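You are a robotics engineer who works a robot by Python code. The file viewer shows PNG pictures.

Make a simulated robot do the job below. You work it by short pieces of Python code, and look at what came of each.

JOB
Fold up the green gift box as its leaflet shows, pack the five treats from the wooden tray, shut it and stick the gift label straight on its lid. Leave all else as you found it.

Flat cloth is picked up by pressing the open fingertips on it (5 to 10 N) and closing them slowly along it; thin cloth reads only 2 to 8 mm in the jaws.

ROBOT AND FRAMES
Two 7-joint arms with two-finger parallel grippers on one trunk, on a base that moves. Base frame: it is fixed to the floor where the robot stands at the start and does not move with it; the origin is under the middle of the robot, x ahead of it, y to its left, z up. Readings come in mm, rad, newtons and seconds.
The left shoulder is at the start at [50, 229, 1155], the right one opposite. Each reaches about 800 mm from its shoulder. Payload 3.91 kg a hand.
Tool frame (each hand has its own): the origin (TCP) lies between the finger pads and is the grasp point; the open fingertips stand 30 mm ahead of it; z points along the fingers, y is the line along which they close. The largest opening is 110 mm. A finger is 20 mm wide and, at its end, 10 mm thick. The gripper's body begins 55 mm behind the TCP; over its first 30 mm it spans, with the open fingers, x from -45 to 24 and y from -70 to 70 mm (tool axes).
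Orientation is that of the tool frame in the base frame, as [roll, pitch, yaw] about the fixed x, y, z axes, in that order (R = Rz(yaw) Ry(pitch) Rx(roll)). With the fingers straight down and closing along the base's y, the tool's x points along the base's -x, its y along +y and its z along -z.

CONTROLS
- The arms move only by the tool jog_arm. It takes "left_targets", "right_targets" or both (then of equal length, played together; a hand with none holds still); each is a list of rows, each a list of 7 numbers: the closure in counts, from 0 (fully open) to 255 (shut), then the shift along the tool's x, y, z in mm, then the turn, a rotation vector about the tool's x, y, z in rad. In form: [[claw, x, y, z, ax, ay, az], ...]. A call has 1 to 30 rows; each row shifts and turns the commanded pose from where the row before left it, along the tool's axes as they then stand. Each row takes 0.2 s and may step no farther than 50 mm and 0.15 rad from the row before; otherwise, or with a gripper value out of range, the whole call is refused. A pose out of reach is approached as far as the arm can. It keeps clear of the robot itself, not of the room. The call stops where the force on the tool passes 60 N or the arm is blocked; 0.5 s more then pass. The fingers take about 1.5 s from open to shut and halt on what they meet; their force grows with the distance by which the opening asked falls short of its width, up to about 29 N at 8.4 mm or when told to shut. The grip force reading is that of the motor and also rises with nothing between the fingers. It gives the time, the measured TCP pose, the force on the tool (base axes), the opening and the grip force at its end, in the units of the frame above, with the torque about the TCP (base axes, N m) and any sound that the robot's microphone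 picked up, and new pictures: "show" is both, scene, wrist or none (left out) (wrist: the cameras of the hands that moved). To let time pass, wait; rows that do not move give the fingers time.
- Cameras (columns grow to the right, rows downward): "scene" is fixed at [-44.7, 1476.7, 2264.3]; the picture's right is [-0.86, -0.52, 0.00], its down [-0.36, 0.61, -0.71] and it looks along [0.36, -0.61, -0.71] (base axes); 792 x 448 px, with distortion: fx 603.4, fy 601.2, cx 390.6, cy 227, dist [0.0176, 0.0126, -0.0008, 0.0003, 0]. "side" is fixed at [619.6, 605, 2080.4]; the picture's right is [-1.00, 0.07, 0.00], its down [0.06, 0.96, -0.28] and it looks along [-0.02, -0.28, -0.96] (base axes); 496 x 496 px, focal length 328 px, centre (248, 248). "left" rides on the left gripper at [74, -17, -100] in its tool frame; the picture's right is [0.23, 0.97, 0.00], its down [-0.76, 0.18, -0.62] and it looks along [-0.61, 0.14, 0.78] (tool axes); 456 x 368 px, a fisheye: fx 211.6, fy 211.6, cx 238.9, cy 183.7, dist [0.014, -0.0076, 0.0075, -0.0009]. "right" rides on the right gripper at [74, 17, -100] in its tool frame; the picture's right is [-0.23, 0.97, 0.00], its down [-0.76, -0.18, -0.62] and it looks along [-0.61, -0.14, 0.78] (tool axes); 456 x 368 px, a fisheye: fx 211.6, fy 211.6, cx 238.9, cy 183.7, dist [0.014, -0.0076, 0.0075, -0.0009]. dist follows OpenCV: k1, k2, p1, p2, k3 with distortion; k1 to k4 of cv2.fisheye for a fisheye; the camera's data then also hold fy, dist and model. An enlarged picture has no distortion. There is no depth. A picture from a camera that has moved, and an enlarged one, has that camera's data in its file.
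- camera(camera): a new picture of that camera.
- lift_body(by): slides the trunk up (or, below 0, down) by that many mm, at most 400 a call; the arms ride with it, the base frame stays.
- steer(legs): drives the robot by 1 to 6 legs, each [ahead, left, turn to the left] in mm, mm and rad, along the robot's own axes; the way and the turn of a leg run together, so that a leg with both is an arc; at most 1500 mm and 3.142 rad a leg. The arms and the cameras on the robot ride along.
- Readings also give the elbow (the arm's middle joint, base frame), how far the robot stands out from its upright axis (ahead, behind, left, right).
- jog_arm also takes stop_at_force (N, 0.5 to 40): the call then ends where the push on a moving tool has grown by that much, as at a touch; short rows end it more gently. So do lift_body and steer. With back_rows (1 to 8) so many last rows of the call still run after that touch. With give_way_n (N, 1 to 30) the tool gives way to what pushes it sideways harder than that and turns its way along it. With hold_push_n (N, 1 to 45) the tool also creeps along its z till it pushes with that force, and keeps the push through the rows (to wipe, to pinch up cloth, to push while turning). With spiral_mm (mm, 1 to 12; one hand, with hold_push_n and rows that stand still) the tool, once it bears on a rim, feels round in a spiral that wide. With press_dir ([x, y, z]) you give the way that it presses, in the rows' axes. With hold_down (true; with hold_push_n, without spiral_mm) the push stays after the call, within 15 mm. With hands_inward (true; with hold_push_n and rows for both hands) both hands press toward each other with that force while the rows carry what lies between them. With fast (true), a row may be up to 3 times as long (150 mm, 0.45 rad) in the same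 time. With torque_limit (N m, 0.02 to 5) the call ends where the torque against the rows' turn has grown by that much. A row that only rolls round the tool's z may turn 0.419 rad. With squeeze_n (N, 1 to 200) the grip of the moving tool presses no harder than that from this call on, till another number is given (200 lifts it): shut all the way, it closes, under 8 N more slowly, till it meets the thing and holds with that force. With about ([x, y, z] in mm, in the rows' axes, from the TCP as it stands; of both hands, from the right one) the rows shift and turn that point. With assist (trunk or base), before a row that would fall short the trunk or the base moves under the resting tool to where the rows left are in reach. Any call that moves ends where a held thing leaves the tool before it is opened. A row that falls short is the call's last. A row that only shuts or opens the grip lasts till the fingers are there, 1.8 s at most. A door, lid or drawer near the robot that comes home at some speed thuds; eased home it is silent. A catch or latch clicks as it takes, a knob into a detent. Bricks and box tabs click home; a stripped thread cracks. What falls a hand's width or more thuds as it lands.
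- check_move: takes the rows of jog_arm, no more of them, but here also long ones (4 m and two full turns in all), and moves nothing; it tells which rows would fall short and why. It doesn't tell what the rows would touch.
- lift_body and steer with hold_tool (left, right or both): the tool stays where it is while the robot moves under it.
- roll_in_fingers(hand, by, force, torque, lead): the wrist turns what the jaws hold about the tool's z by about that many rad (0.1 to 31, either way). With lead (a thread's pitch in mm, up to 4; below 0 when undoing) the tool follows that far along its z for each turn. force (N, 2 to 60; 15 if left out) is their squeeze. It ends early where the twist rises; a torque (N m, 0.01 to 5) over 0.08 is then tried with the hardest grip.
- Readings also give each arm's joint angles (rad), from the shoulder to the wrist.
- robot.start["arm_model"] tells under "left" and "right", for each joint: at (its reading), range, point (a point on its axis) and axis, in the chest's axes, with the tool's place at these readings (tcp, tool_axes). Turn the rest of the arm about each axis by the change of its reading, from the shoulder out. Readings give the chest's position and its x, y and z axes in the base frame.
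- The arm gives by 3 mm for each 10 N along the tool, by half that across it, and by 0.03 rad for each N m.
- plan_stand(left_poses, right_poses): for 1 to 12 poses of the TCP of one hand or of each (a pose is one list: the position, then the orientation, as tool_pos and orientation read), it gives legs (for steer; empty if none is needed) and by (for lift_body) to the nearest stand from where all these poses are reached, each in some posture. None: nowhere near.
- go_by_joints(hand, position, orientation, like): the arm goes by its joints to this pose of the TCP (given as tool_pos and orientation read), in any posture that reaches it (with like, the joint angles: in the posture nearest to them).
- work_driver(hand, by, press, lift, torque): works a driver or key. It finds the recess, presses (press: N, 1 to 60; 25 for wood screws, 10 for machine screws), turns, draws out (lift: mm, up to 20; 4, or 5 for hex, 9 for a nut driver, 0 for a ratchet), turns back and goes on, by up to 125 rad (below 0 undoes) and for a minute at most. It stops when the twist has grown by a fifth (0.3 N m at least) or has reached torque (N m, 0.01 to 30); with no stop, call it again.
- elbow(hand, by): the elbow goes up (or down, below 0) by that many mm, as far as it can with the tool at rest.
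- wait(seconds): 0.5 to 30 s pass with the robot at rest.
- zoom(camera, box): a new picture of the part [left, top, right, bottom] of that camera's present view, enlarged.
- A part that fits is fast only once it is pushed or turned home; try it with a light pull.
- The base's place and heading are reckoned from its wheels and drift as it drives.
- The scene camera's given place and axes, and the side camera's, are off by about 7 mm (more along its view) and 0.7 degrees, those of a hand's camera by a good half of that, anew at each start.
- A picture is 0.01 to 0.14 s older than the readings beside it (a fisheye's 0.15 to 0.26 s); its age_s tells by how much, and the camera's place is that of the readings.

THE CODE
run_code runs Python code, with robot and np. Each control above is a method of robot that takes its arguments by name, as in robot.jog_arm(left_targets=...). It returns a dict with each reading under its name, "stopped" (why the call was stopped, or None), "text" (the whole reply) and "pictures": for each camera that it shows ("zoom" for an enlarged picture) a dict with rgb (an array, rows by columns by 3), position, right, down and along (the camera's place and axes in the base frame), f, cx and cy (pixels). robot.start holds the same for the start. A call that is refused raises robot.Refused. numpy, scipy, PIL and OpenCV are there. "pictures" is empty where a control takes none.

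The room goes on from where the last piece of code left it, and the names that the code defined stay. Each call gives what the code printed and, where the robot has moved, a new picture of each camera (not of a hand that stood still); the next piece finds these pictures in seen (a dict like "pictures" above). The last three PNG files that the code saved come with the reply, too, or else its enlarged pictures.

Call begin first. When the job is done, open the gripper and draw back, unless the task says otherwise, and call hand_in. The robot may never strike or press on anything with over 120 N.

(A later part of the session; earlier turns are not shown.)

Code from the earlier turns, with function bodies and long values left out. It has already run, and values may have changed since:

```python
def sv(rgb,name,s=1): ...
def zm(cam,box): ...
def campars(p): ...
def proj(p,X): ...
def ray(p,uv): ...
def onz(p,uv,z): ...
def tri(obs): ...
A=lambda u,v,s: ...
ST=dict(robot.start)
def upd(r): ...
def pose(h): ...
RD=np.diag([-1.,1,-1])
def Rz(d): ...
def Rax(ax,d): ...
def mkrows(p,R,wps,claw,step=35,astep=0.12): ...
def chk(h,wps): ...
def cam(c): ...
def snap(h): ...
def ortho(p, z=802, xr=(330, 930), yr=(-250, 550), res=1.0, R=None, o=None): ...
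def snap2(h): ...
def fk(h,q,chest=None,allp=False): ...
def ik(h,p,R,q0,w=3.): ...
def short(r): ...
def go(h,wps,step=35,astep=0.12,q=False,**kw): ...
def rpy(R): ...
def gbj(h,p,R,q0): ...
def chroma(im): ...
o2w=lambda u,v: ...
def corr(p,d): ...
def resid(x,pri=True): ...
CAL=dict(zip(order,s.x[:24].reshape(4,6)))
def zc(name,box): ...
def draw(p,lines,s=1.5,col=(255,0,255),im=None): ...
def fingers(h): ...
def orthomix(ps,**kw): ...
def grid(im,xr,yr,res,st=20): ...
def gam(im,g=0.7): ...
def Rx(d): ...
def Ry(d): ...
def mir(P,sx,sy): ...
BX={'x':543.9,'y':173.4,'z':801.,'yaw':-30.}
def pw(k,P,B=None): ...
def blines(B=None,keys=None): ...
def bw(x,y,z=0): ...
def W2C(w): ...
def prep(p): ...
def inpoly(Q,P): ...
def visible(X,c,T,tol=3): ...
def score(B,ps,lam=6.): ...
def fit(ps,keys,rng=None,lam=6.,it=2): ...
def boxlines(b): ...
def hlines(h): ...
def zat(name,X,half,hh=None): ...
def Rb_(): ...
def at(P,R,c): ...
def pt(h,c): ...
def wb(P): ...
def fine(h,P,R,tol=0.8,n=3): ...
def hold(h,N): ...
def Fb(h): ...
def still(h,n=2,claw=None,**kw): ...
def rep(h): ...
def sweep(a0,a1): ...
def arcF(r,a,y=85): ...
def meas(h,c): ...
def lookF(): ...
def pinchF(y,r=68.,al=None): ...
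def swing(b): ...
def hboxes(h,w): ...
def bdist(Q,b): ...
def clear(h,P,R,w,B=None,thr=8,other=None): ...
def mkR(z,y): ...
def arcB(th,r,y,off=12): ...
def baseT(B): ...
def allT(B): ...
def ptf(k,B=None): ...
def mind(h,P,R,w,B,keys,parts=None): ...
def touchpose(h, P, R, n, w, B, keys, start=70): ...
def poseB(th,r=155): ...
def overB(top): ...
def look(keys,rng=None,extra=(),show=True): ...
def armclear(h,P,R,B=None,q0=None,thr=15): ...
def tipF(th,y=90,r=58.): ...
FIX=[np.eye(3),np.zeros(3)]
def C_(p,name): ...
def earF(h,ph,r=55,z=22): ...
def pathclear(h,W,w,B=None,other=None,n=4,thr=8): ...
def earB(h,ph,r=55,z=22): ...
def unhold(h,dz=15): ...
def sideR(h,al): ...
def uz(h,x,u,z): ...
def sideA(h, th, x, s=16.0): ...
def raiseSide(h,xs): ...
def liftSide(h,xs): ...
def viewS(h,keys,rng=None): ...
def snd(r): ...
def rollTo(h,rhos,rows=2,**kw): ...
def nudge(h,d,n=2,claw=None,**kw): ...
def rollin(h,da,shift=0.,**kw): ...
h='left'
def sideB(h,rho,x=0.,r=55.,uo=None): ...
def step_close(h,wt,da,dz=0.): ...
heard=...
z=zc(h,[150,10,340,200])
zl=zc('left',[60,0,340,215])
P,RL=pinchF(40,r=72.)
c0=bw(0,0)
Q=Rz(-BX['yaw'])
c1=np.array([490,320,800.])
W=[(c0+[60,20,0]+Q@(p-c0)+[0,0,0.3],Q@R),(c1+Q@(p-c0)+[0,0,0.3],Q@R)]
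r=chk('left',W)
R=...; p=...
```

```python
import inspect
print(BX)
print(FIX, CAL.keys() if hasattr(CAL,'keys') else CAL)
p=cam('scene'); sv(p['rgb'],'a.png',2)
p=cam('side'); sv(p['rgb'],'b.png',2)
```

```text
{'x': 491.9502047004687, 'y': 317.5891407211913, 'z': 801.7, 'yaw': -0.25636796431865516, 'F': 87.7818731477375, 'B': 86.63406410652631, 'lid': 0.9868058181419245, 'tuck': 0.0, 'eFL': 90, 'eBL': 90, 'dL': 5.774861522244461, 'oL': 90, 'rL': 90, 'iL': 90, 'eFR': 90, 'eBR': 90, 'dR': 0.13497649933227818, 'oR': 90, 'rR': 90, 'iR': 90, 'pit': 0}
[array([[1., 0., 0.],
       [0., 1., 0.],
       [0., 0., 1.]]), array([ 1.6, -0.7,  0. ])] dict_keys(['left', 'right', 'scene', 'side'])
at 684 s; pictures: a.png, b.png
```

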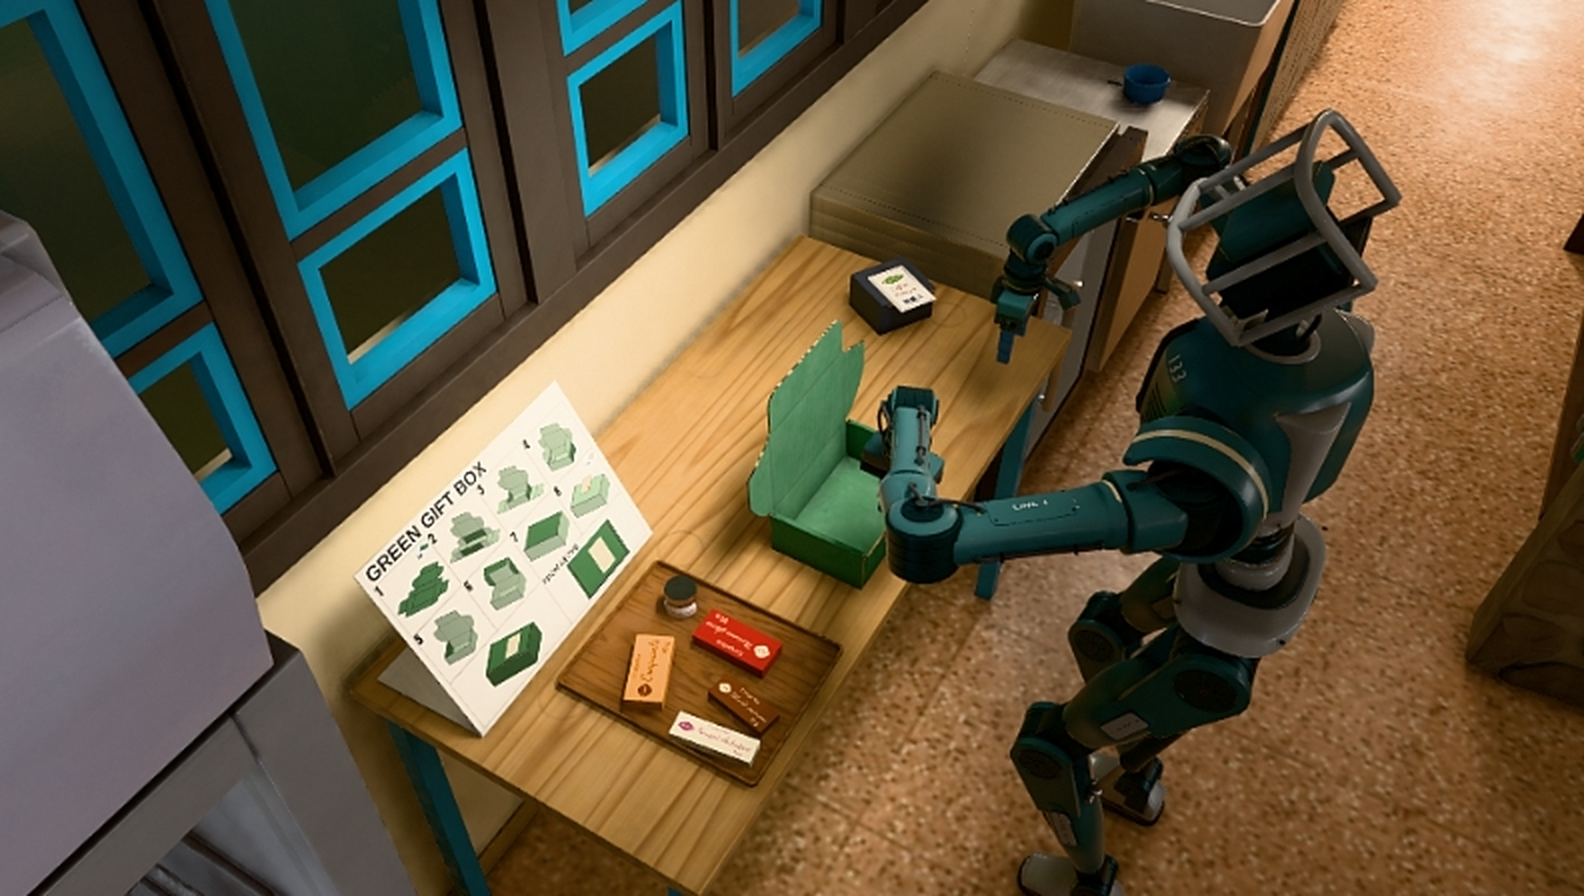

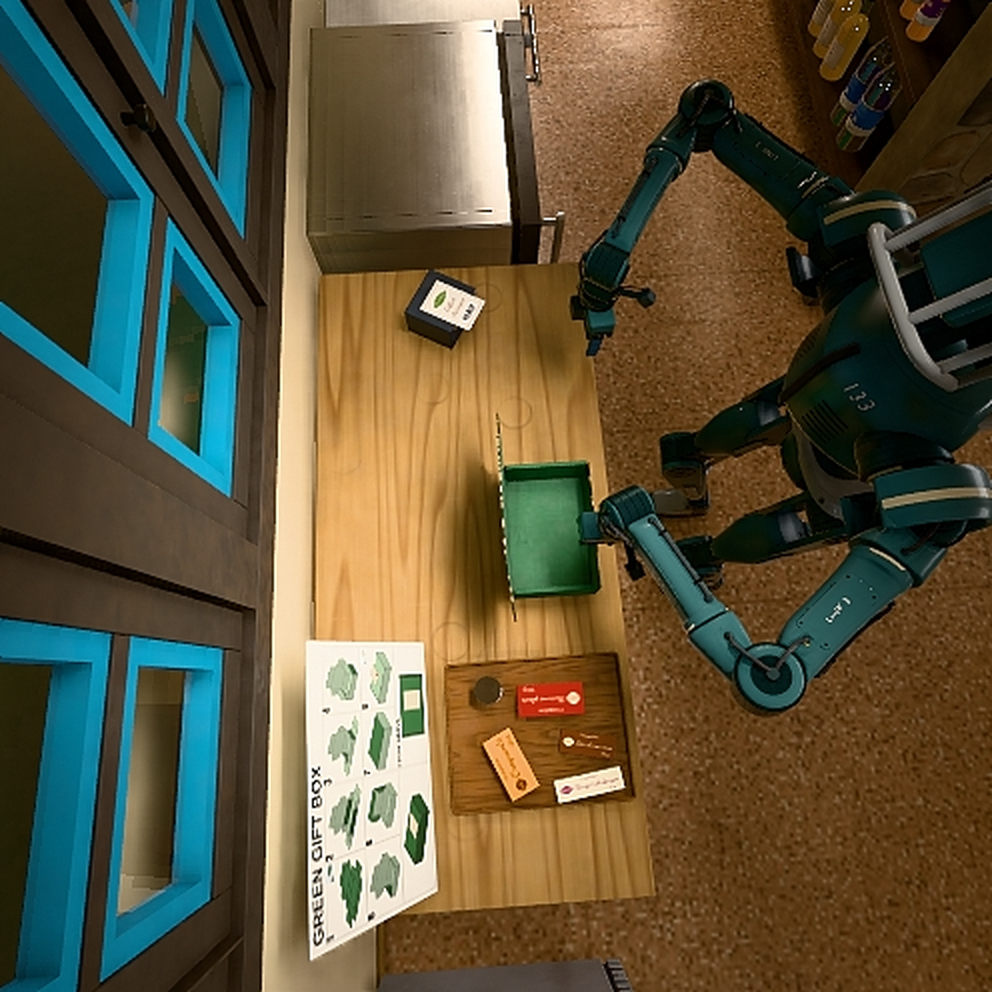

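```python
print(ST.keys())
for k,v in ST.items():
    if k not in ('pictures','text'): print(k,v)
T1=zat('scene',np.array([530,700,820]),90); sv(T1['rgb'],'a.png',1.5)
T2=zat('side',np.array([530,700,820]),55); sv(T2['rgb'],'b.png',1.5)
print(T1['rgb'].shape,T2['rgb'].shape)
print(RD)
```

```text
dict_keys(['stopped', 'text', 't', 'left_tool_pos', 'left_orientation', 'left_contact_force', 'left_torque', 'left_width', 'left_grasp_force', 'left_joint angles', 'left_elbow', 'right_tool_pos', 'right_orientation', 'right_contact_force', 'right_torque', 'right_width', 'right_grasp_force', 'right_joint angles', 'right_elbow', 'trunk travel left (down, up)', 'robot x, y, heading', 'stands out', 'chest position', 'chest axes', 'pictures', 'arm_model', "left joints allow a turn about the tool's z of", 'left_mean force', 'right_mean force', 'stopped in row 4 (left hand)', 'left hand out of reach, approached as far as the arm can', "right joints allow a turn about the tool's z of", 'right hand out of reach, approached as far as the arm can', 'stopped in row 6 (right hand)', 'stopped in row 5 (right hand)', 'right_still pressing with', 'stopped in row 5 (left hand)', 'stopped in row 3 (left hand)', 'stopped in row 7 (left hand)', 'stops so far', 'stopped in row 8 (left hand)', 'stopped in row 4 (right hand)', 'left_still pressing with', 'stopped in row 8 (right hand)', 'heard'])
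stopped None
t 684.3
left_tool_pos [405.2, 360.3, 932.9]
left_orientation [3.1, -0.006, 1.569]
left_contact_force [0.0, 0.1, -0.7]
left_torque [0.0, 0.03, 0.0]
left_width 24.0
left_grasp_force 0.0
left_joint angles [1.517, 0.749, -1.785, 1.885, 1.41, -1.332, -0.405]
left_elbow [260.2, 615.2, 1194.0]
right_tool_pos [392.6, -41.0, 969.9]
right_orientation [3.142, 0.0, -3.076]
right_contact_force [0.0, 0.1, -0.8]
right_torque [-0.02, -0.01, 0.0]
right_width 69.3
right_grasp_force 0.0
right_joint angles [1.634, 0.949, -1.808, 1.948, 1.536, -1.382, 0.929]
right_elbow [215.1, -275.1, 1218.9]
trunk travel left (down, up) [-429.0, 74.0]
robot x, y, heading [-29.5, 193.7, -0.005]
stands out [488.0, 295.0, 490.0, 536.0]
chest position [-30.6, 193.1, 1209.2]
chest axes [[1.0, -0.0026, -0.0001], [0.0026, 1.0, -0.0002], [0.0001, 0.0002, 1.0]]
arm_model {'left': {'at': [1.7558, 0.81647, -1.46119, 1.45613, -1.46939, 1.82684, -2.48011], 'range': [[-1.15192, 2.96706], [-0.40143, 2.56563], [-2.56563, 2.56563], [0.03491, 2.51327], [-2.86234, 2.86234], [-2.00713, 2.00713], [-3.00197, 3.00197]], 'point': [[50.0, 164.6, 0.0], [50.0, 229.0, 0.0], [112.6, 296.8, 11.7], [272.5, 441.3, 43.9], [357.7, 400.4, 70.2], [513.6, 279.5, 121.9], [513.6, 279.5, 66.9]], 'axis': [[0.0, -1.0, 0.0], [-0.184, 0.0, 0.9829], [-0.6731, -0.7288, -0.126], [0.2612, -0.0749, -0.9624], [-0.7644, 0.5928, -0.2536], [0.6129, 0.7902, -0.0003], [0.0, 0.0004, 1.0]], 'slides': [False, False, False, False, False, False, False], 'tcp': [513.6, 279.4, -68.1], 'tool_axes': [[-1.0, -0.0017, 0.0], [-0.0017, 1.0, -0.0004], [0.0, -0.0004, -1.0]]}, 'right': {'at': [0.51836, 1.88967, -0.33807, 1.93121, 1.90119, -1.65614, 0.24103], 'range': [[-1.15192, 2.96706], [-0.40143, 2.56563], [-2.56563, 2.56563], [0.03491, 2.51327], [-2.86234, 2.86234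], [-2.00713, 2.00713], [-3.00197, 3.00197]], 'point': [[50.0, -164.6, 0.0], [50.0, -229.0, 0.0], [35.6, -317.3, 25.3], [21.3, -525.4, 88.3], [118.2, -521.1, 103.0], [315.6, -472.7, 120.4], [315.6, -472.7, 65.4]], 'axis': [[0.0, -1.0, 0.0], [-0.8686, 0.0, -0.4955], [-0.1554, -0.9496, 0.2724], [-0.1558, 0.2958, 0.9425], [0.9676, 0.2376, 0.0854], [0.2385, -0.9711, 0.0001], [0.0002, -0.0001, -1.0]], 'slides': [False, False, False, False, False, False, False], 'tcp': [315.6, -472.7, -69.6], 'tool_axes': [[-1.0, 0.0002, -0.0002], [0.0002, 1.0, -0.0001], [0.0002, -0.0001, -1.0]]}}
left joints allow a turn about the tool's z of [2.618, -3.491]
left_mean force [-0.09, -0.03, 0.29]
right_mean force [-0.02, 0.11, -0.05]
stopped in row 4 (left hand) the force on the tool changed by as much as was asked; the commanded pose now lies on the row's line, as far along as the tool got
left hand out of reach, approached as far as the arm can row 14 (row 14: joint 4 at its end (1 is at the shoulder); short by 16.0 mm and 0.105 rad)
right joints allow a turn about the tool's z of [2.094, -3.84]
right hand out of reach, approached as far as the arm can row 1 (row 1: joint 1, 2 at its end (1 is at the shoulder); short by 26.0 mm and 0.0 rad)
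stopped in row 6 (right hand) the force on the tool passed its limit at 76 N (the readings are from after the stop); the commanded pose is now the measured one
stopped in row 5 (right hand) the held thing left the tool; the commanded pose is now the measured one
right_still pressing with 24
stopped in row 5 (left hand) the held thing left the tool; the commanded pose is now the measured one
stopped in row 3 (left hand) the force on the tool changed by as much as was asked; the commanded pose now lies on the row's line, as far along as the tool got
stopped in row 7 (left hand) the force on the tool changed by as much as was asked; the commanded pose now lies on the row's line, as far along as the tool got
stops so far 1, the hardest at 76 N
stopped in row 8 (left hand) the force on the tool changed by as much as was asked; the commanded pose now lies on the row's line, as far along as the tool got
stopped in row 4 (right hand) the force on the tool changed by as much as was asked; the commanded pose now lies on the row's line, as far along as the tool got
left_still pressing with 24
stopped in row 8 (right hand) the force on the tool changed by as much as was asked; the commanded pose now lies on the row's line, as far along as the tool got
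heard click, click
(447, 792, 3) (496, 496, 3)
[[-1.  0.  0.]
 [ 0.  1.  0.]
 [ 0.  0. -1.]]
at 684 s; pictures: a.png, b.png
```

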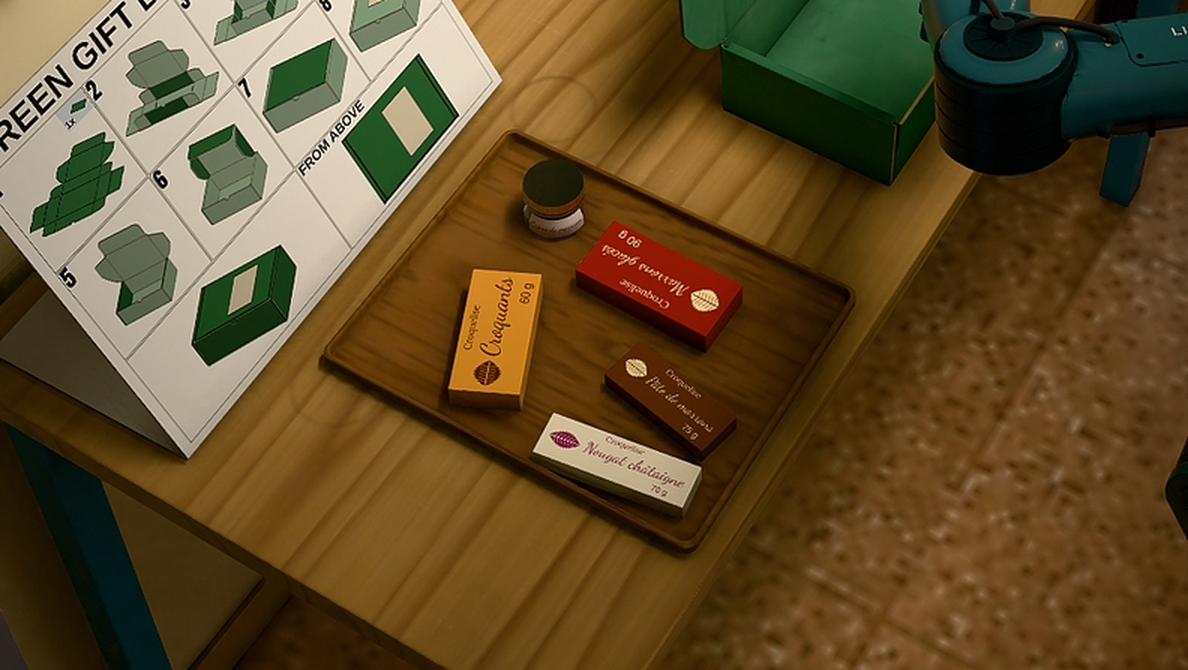

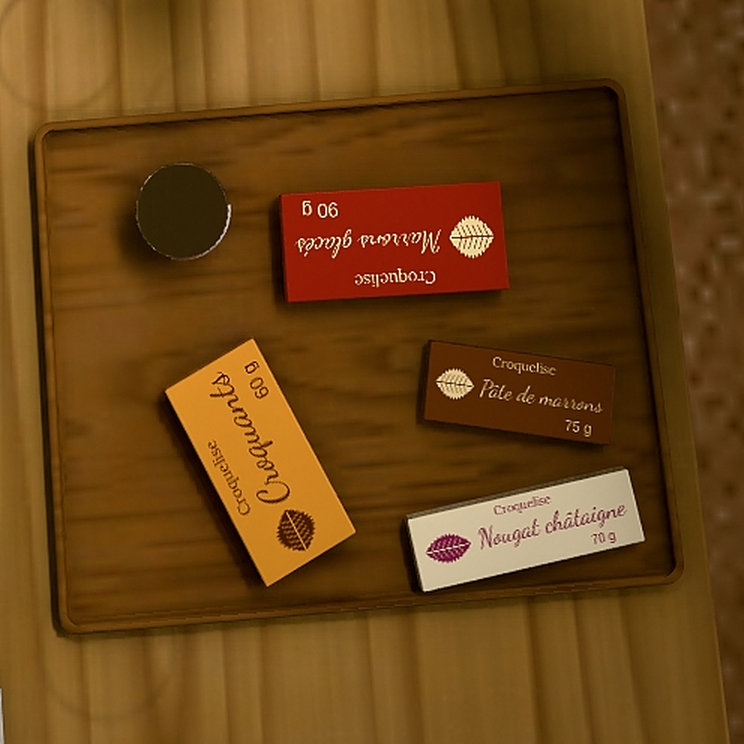

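```python
obs={'red':([(613,222),(743,284),(707,336),(576,269)],[(280,196),(500,182),(509,289),(288,301)]),
'orange':([(473,269),(544,274),(521,395),(447,389)],[(166,391),(252,338),(356,531),(268,586)]),
'white':([(553,413),(702,467),(684,508),(532,451)],[(407,519),(628,470),(645,541),(423,590)]),
'brown':([(637,341),(737,419),(704,448),(605,373)],[(430,340),(615,367),(609,444),(424,419)]),
'jar':([(553,182)],[(183,211)])}
TR={}
for k,(a,b) in obs.items():
    X=[tri([(T1,A(*u,1.5)),(T2,A(*v,1.5))]) for u,v in zip(a,b)]
    P=np.array([x[0] for x in X]); TR[k]=P
    print(k,P.round(1).tolist(),[x[1][0] for x in X],'c',P.mean(0).round(1), np.linalg.norm(P-np.roll(P,1,0),axis=1).round(1))
# bottom corners in scene
for k,uv,i in (('red',(706,353),2),('orange',(520,410),2),('white',(683,519),2),('brown',(703,459),2)):
    c,v=ray(T1,A(*uv,1.5)); P=TR[k][i]; t=(P[:2]-c[:2])@v[:2]/(v[:2]@v[:2]); print(k,'bottom z',(c+t*v).round(1))
Z1=zat('scene',np.array([620,620,830]),28); sv(gam(Z1['rgb']),'a.png',1.2)
```

```text
red [[574.4, 605.5, 826.9], [454.4, 606.0, 830.0], [454.6, 661.1, 828.9], [574.1, 659.6, 828.6]] [0.1, 0.1, 0.7, 0.1] c [514.4 633.  828.6] [ 54.2 120.1  55.1 119.6]
orange [[642.6, 700.8, 829.1], [594.0, 676.5, 827.9], [547.1, 775.7, 827.6], [596.0, 799.5, 828.8]] [0.3, 1.1, 0.4, 0.9] c [594.9 738.1 828.3] [109.2  54.3 109.7  54.4]
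white [[519.9, 772.9, 821.3], [400.8, 756.4, 823.1], [395.4, 791.3, 821.9], [514.9, 807.7, 821.7]] [0.3, 0.2, 0.7, 0.5] c [457.8 782.1 822. ] [ 35.1 120.2  35.4 120.6]
brown [[500.0, 685.8, 819.5], [400.9, 705.5, 817.5], [408.6, 742.5, 822.6], [506.0, 724.2, 821.3]] [1.2, 0.0, 1.1, 0.3] c [453.9 714.5 820.2] [ 38.9 101.1  38.1  99.1]
jar [[627.5, 609.7, 848.2]] [0.1] c [627.5 609.7 848.2] [0.]
red bottom z [454.6 661.1 806. ]
orange bottom z [548.3 776.8 807.4]
white bottom z [395.6 791.4 806.5]
brown bottom z [408.3 742.3 807.6]
at 684 s; pictures: a.png
```

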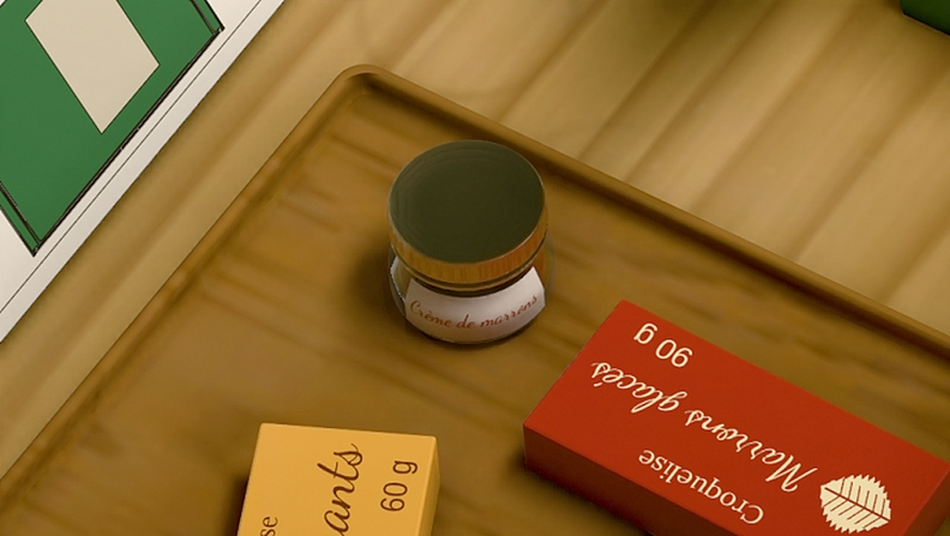

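```python
W=[((405,360,1000),None),((390,490,1010),RD)]
pathclear('left',[(w[0],w[1] if w[1] is not None else pose('left')[1]) for w in W],24)
chk('left',W)
go('left',W)
go('right',[((360,-150,1010),RD)])
r=upd(robot.steer(legs=[[88,116,0.005]])); print(r['text'][:1500])
```

```text
every row is in reach
left p [ 389.   490.7 1009.9] z [0.0, 0.0, -1.0] y [-0.01, 1.0, 0.0] F [ 0.4  0.2 -0.2] w 24.0 g 0.1 | 
right p [ 359.7 -152.7 1010.4] z [0.0, 0.0, -1.0] y [-0.01, 1.0, 0.0] F [ 0.5 -0.1 -1.1] w 69.3 g 0.0 | 
t: 691.0
left_tool_pos: [474.3, 607.5, 1010.8]
left_orientation: [-3.137, 0.0, -3.133]
left_contact_force: [-0.1, 0.1, 0.1]
left_torque: [0.01, -0.02, -0.04]
left_width: 24.0
left_grasp_force: 0.1
left_joint angles: [1.573, 1.141, -1.616, 1.953, 1.557, -1.527, 0.822]
left_elbow: [254.2, 812.1, 1213.0]
right_tool_pos: [444.5, -34.5, 1010.5]
right_orientation: [-3.141, 0.002, -3.133]
right_contact_force: [-1.1, 0.6, -1.1]
right_torque: [0.01, -0.03, -0.01]
right_width: 69.3
right_grasp_force: 0.0
right_joint angles: [1.677, 1.309, -1.738, 2.018, 1.567, -1.497, 0.698]
right_elbow: [206.9, -213.5, 1219.7]
trunk travel left (down, up): [-434.0, 69.0]
robot x, y, heading: [54.2, 307.8, 0.001]
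stands out: [466.0, 295.0, 566.0, 587.0]
chest position: [55.4, 309.8, 1213.8]
chest axes: [[1.0, 0.0002, -0.0002], [-0.0002, 1.0, -0.0003], [0.0002, 0.0003, 1.0]]
stops so far: 1, the hardest at 76 N
at 691 s; pictures: scene, right, left, side
```

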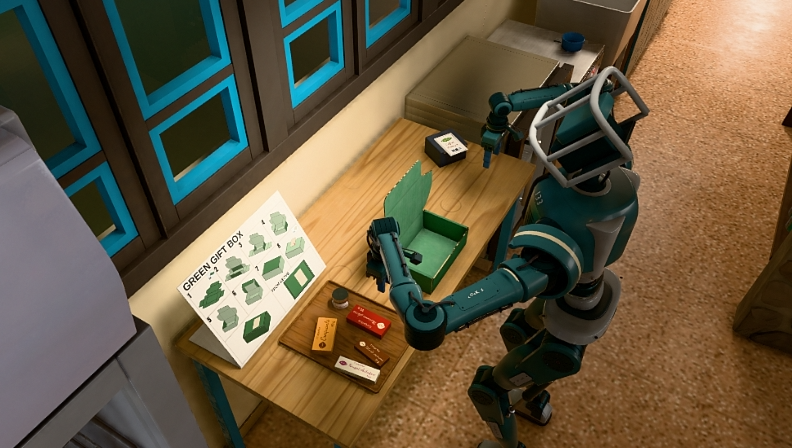

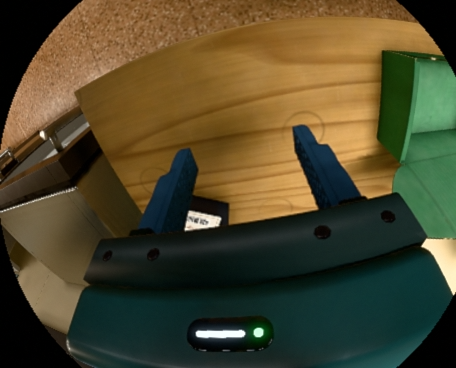

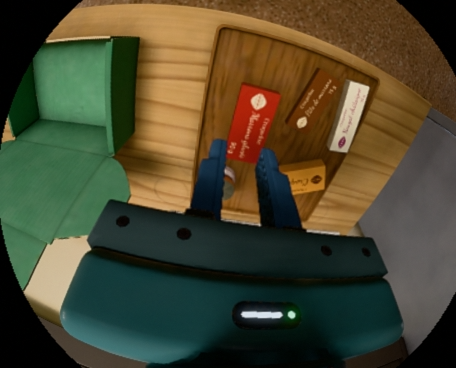

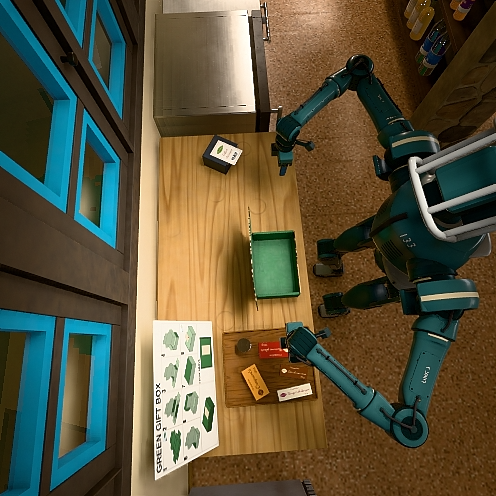

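```python
def yawof(k):
    P=TR[k]; e=[P[1]-P[0],P[2]-P[1],P[2]-P[3],P[3]-P[0]]
    d=(e[0]+e[2]) if np.linalg.norm(e[0])>np.linalg.norm(e[1]) else (e[1]+e[3])
    return (np.degrees(np.arctan2(d[1],d[0]))+90)%180-90
print({k:round(yawof(k),1) for k in TR if k!='jar'})
c=TR['red'].mean(0); Rr=Rz(yawof('red'))@RD
go('left',[((c[0],c[1],930),Rr,W2C(80))]); still('left',3)
def trl(): return [np.vstack([np.c_[P[:,:2],np.full(4,P[:,2].mean())]][0][[0,1,2,3,0]]) for k,P in TR.items() if k!='jar']+[TR['jar']]
z=zc('left',[110,20,370,230]); sv(draw(z,trl()+blines(),2),'a.png')
z2=zc('right',[300,20,455,200]); sv(draw(z2,blines(),2),'b.png')
```

```text
{'red': np.float64(-0.5), 'orange': np.float64(-64.7), 'white': np.float64(7.9), 'brown': np.float64(-10.9)}
left p [513.3 636.2 930.2] z [0.0, 0.0, -1.0] y [0.0, 1.0, 0.0] F [ 0.8  1.1 -0.1] w 79.6 g 0.0 |
at 693 s; pictures: scene, left, side, a.png, b.png
```

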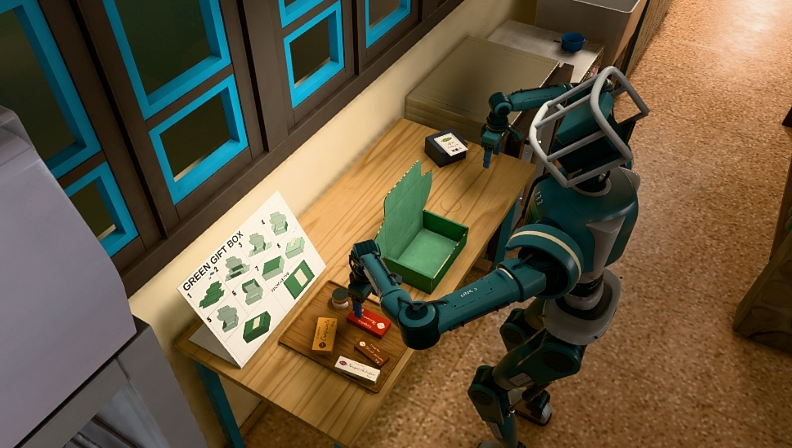

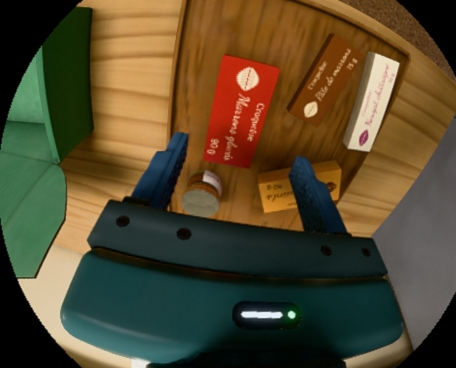

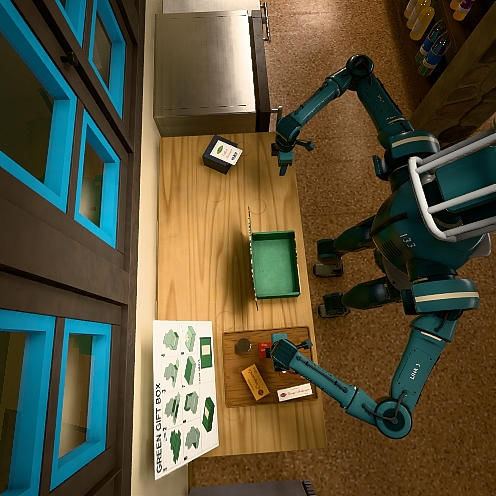

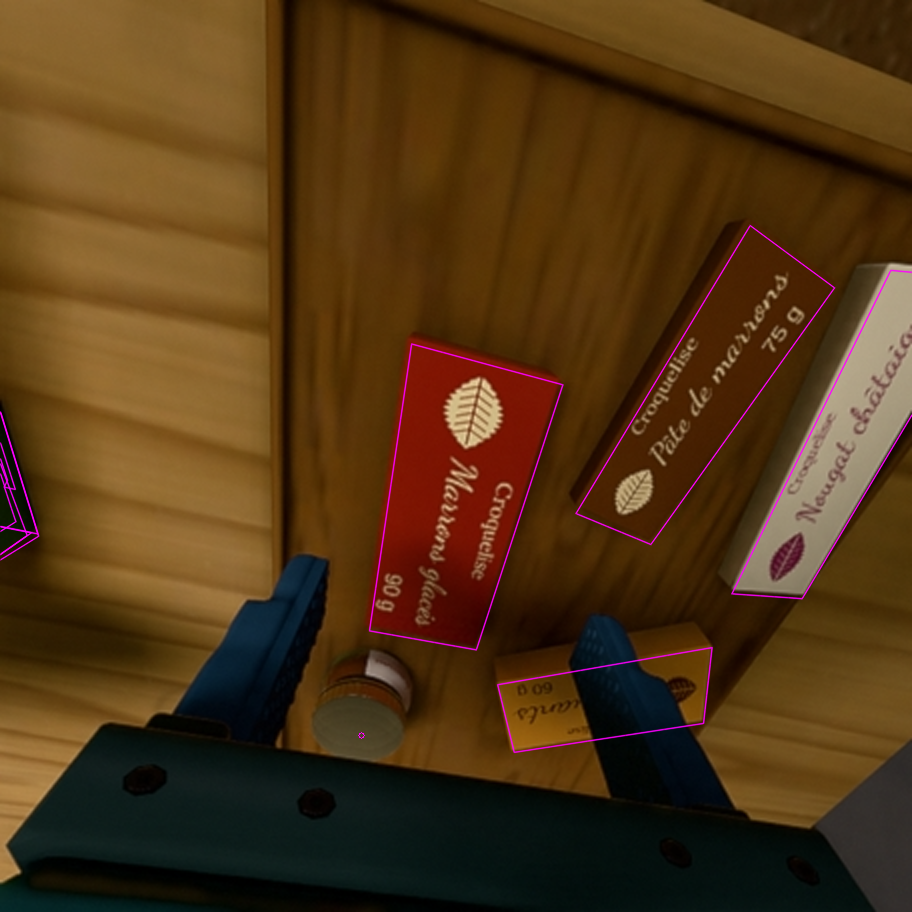

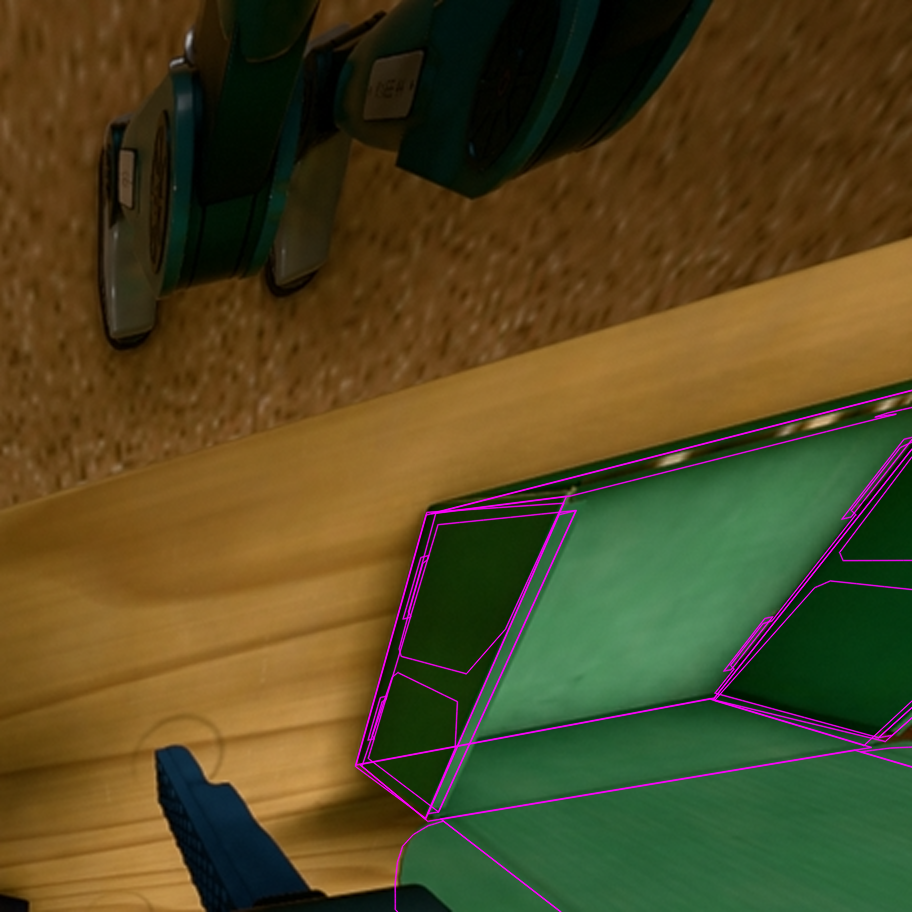

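```python
def pick(c,R,w,ztip=809.5,sq=15,zup=975):
    P=np.array([c[0],c[1],ztip+30])
    go('left',[((c[0],c[1],885),R,W2C(w))],q=True); fine('left',np.array([c[0],c[1],885]),R)
    r=go('left',[(P,R)],step=10,stop_at_force=4)
    if r['stopped']: return False
    still('left',7,claw=255,squeeze_n=sq); rep('left')
    p,_=pose('left'); go('left',[(p+[0,0,20],R)],step=10,q=True); go('left',[((p[0],p[1],zup),R)])
    return True
pick(TR['red'].mean(0),Rr,70)
```

```text
left p [513.6 635.6 840.3] z [-0.0, -0.0, -1.0] y [0.01, 1.0, -0.0] F [0.5 0.3 0. ] w 70.5 g 0.2 | 
left p [513.6 635.4 840.4] z [-0.0, -0.0, -1.0] y [0.01, 1.0, -0.0] F [ 0.4  0.6 -0.7] w 55.7 g 13.0 | 
left p [513.3 634.9 972.7] z [-0.0, -0.01, -1.0] y [0.0, 1.0, -0.01] F [ 0.  1. -1.] w 55.7 g 13.2 |
at 703 s; pictures: scene, left, side
```

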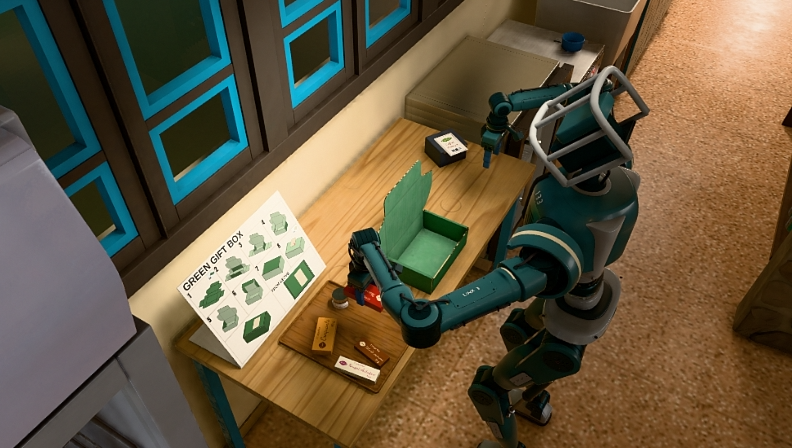

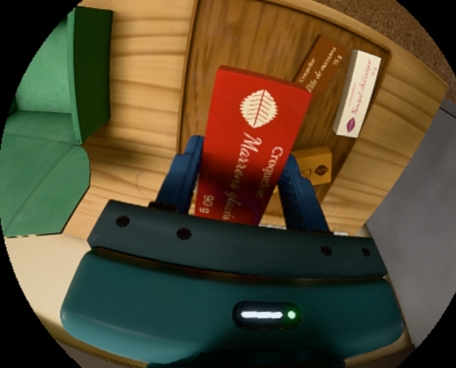

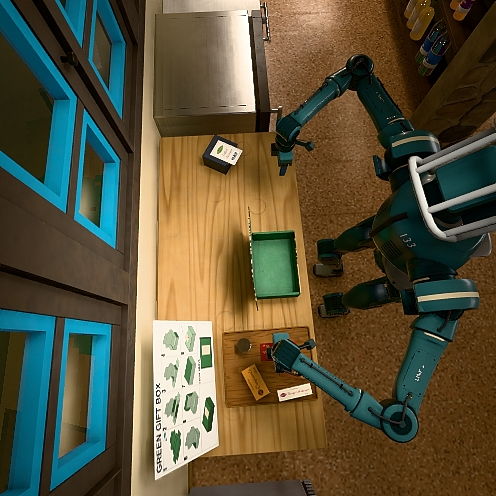

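```python
Rp=Rb_()@RD
W=[(bw(-15,250,175),Rp),(bw(-15,-60,175),Rp),(bw(8,-60,135),Rp)]
pathclear('left',W+[(bw(8,-60,37),Rp)],62); print(armclear('left',bw(8,-60,37),Rp)); chk('left',W+[(bw(8,-60,37),Rp)])
go('left',W); fine('left',bw(8,-60,135),Rp); rep('left'); print(wb(pose('left')[0]))
z=zc('left',[90,10,390,235]); sv(draw(z,blines(),2),'a.png')
```

```text
seg 3 0.5 fin-/rR:8 fin-/iR:8
 seg 3 0.75 fin-/rR:7 fin-/iR:7
 seg 3 1.0 tip+/base:4 tip-/base:4 fin-/rR:7 fin-/iR:7 tip+/table:7 tip-/table:7

every row is in reach
left p [498.2 258.2 933.9] z [-0.0, 0.0, -1.0] y [0.0, 1.0, 0.0] F [ 0.4 -0.2 -0.7] w 55.7 g 13.2 | 
left p [497.8 257.3 935.1] z [-0.0, -0.0, -1.0] y [0.01, 1.0, -0.0] F [-0.1 -0.2 -1. ] w 55.7 g 13.0 | 
[  6.12 -60.26 135.1 ]
at 709 s; pictures: scene, left, side, a.png
```

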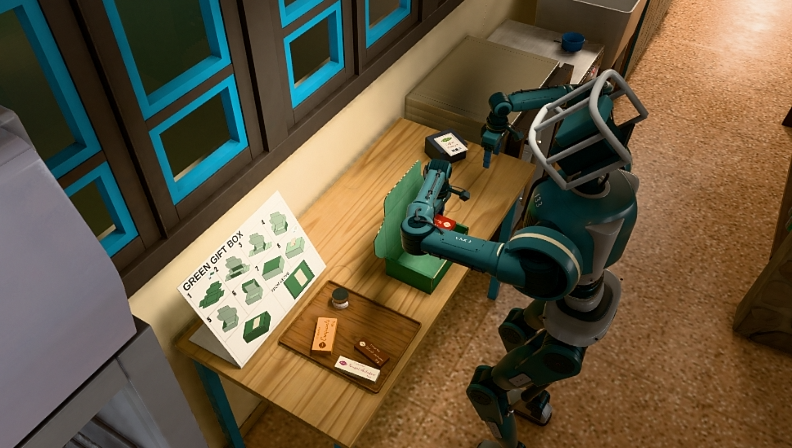

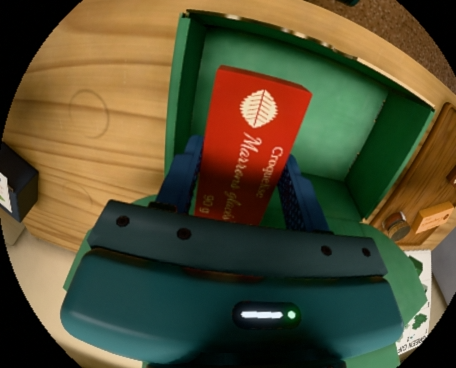

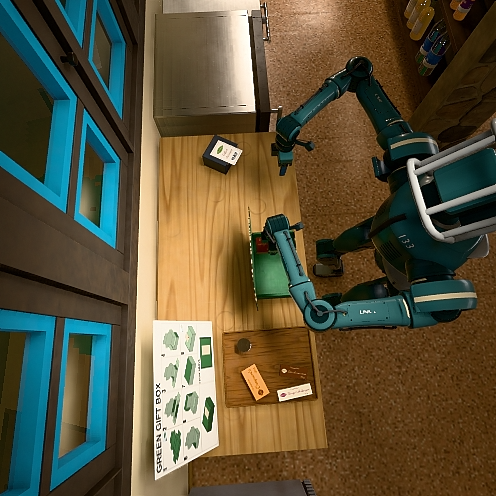

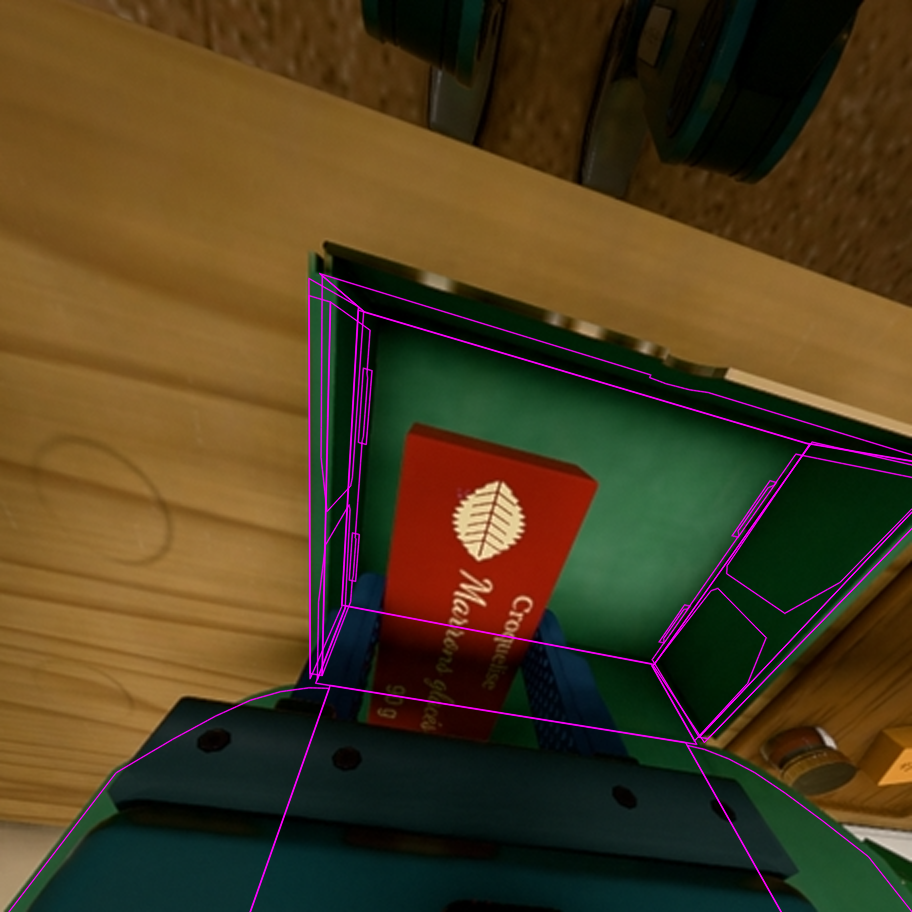

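```python
zs=zat('side',bw(0,0,60),60); zz=zat('scene',bw(0,0,60),60)
sv(np.hstack([gam(zs['rgb']),draw(zs,blines(),1)]),'a.png',1.6); sv(draw(zz,blines(),1.6),'b.png')
z=zc('left',[160,0,300,115]); sv(np.hstack([gam(z['rgb']),draw(z,blines(),1)]),'c.png',1.6)
```

```text
at 709 s; pictures: a.png, b.png, c.png
```

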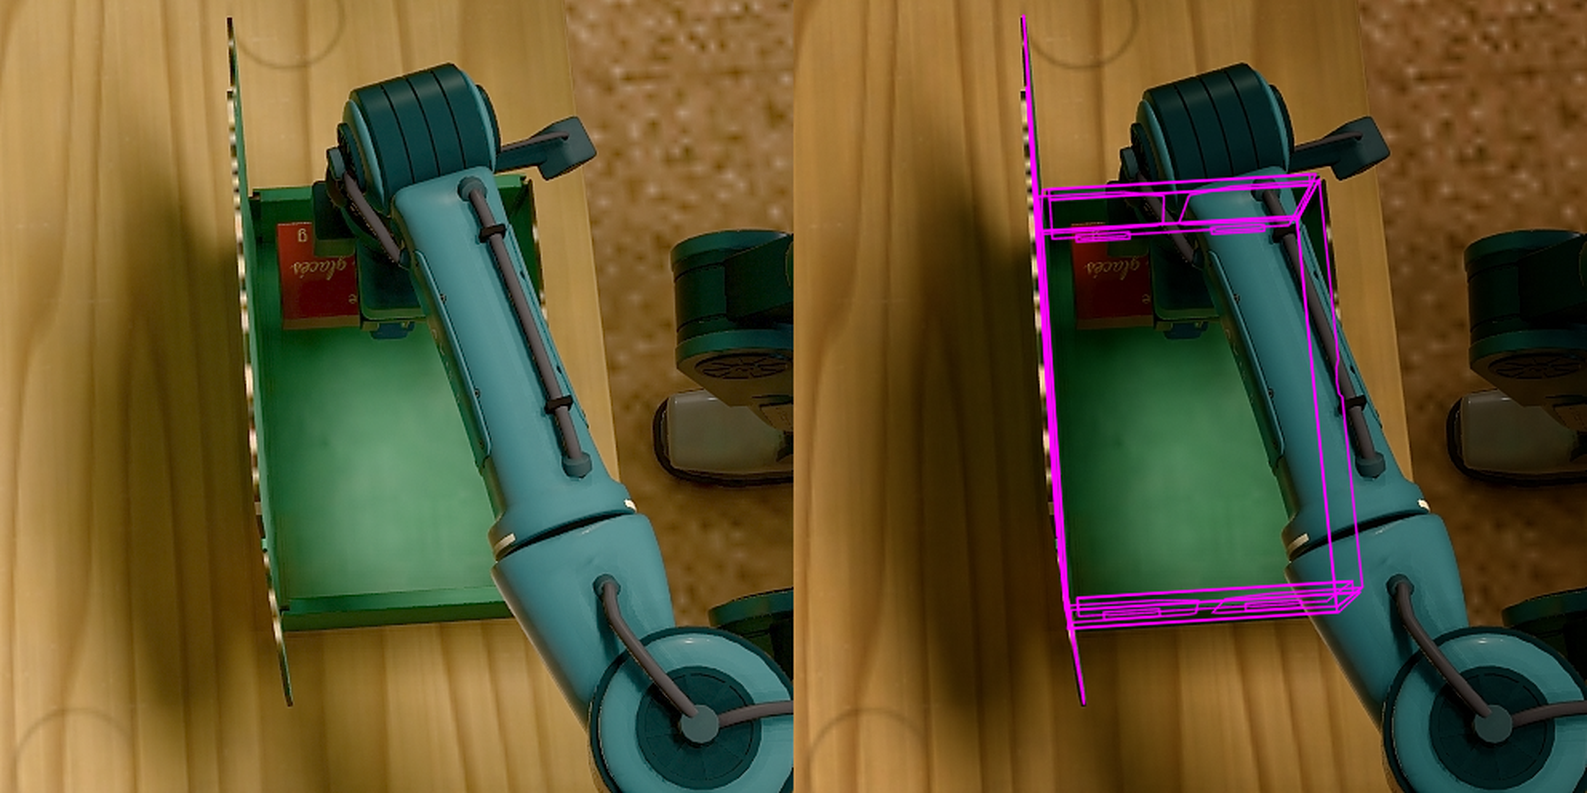

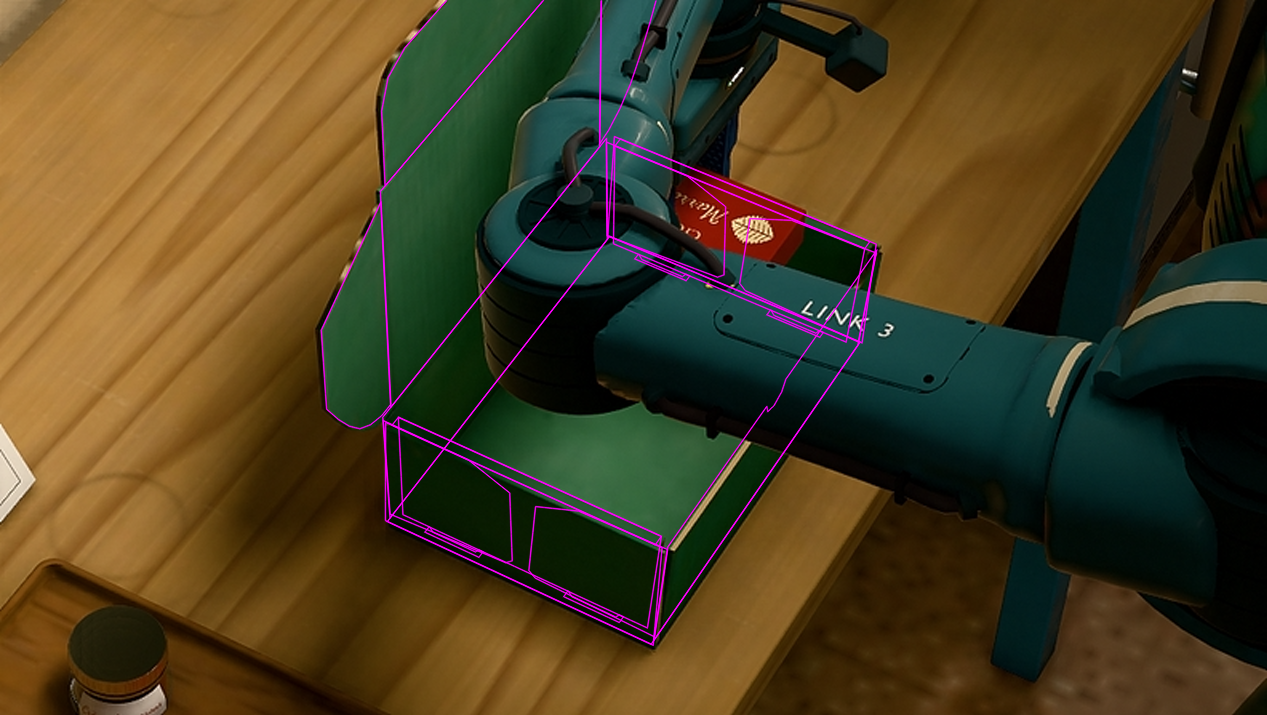

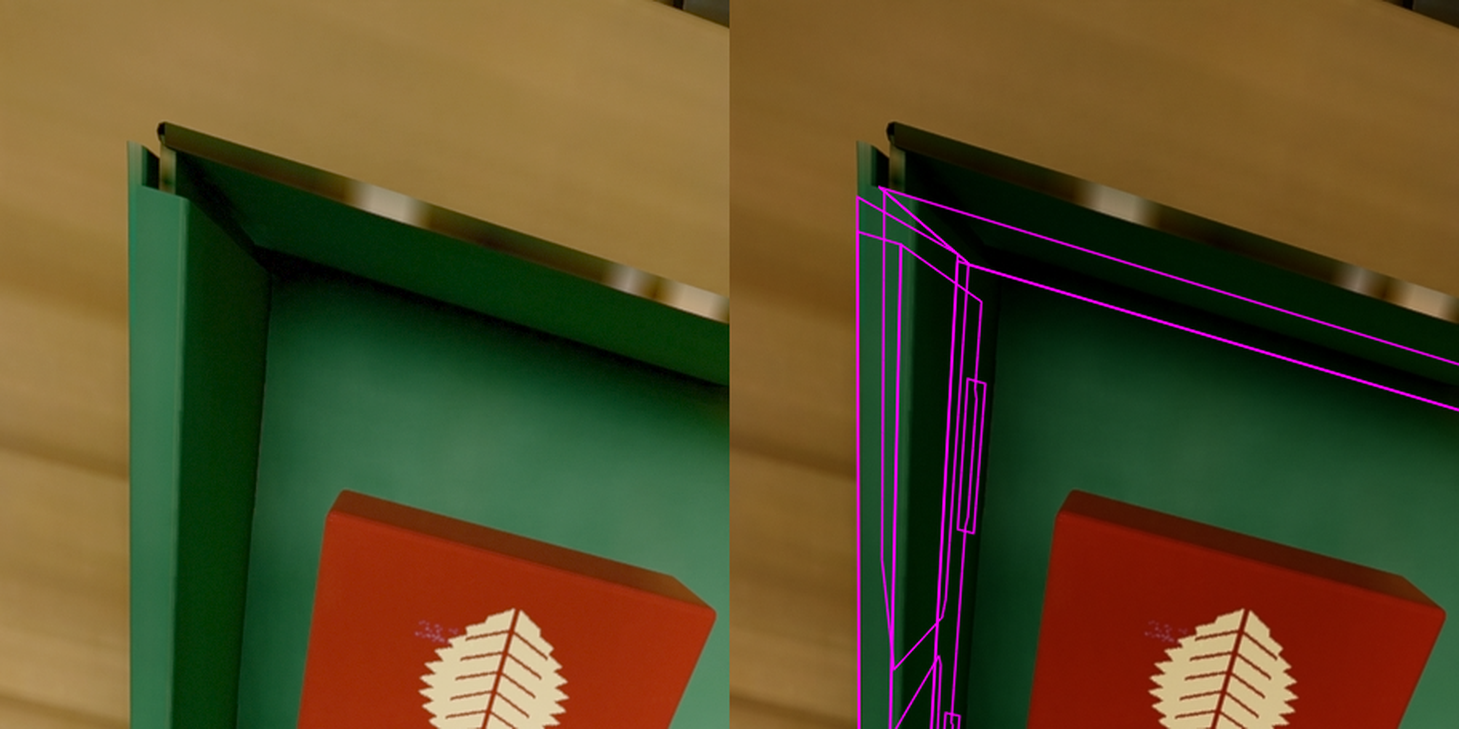

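```python
p,R=pose('left')
loc=np.array([[x,y,840.4-828.6] for x,y in ((-60.8,-27.6),(59.2,-27.6),(59.2,27.6),(-60.8,27.6),(-60.8,-27.6))])
L=loc@R.T+p
zs=zat('side',bw(30,-60,100),30); zz=zat('scene',bw(-30,-60,100),30)
sv(draw(zs,[L]+blines(keys=['B','F','rR']),1.6),'a.png'); sv(draw(zz,[L]+blines(keys=['B','F','rR']),1.6),'b.png')
z=zc('left',[90,10,390,235]); sv(draw(z,[L],1.6),'c.png')
B0=dict(BX); fit([z],['x','y','yaw']); BH=dict(BX); BX.update(B0)
```

```text
{'x': 488.0, 'y': 318.3, 'yaw': -0.2}
at 709 s; pictures: a.png, b.png, c.png
```

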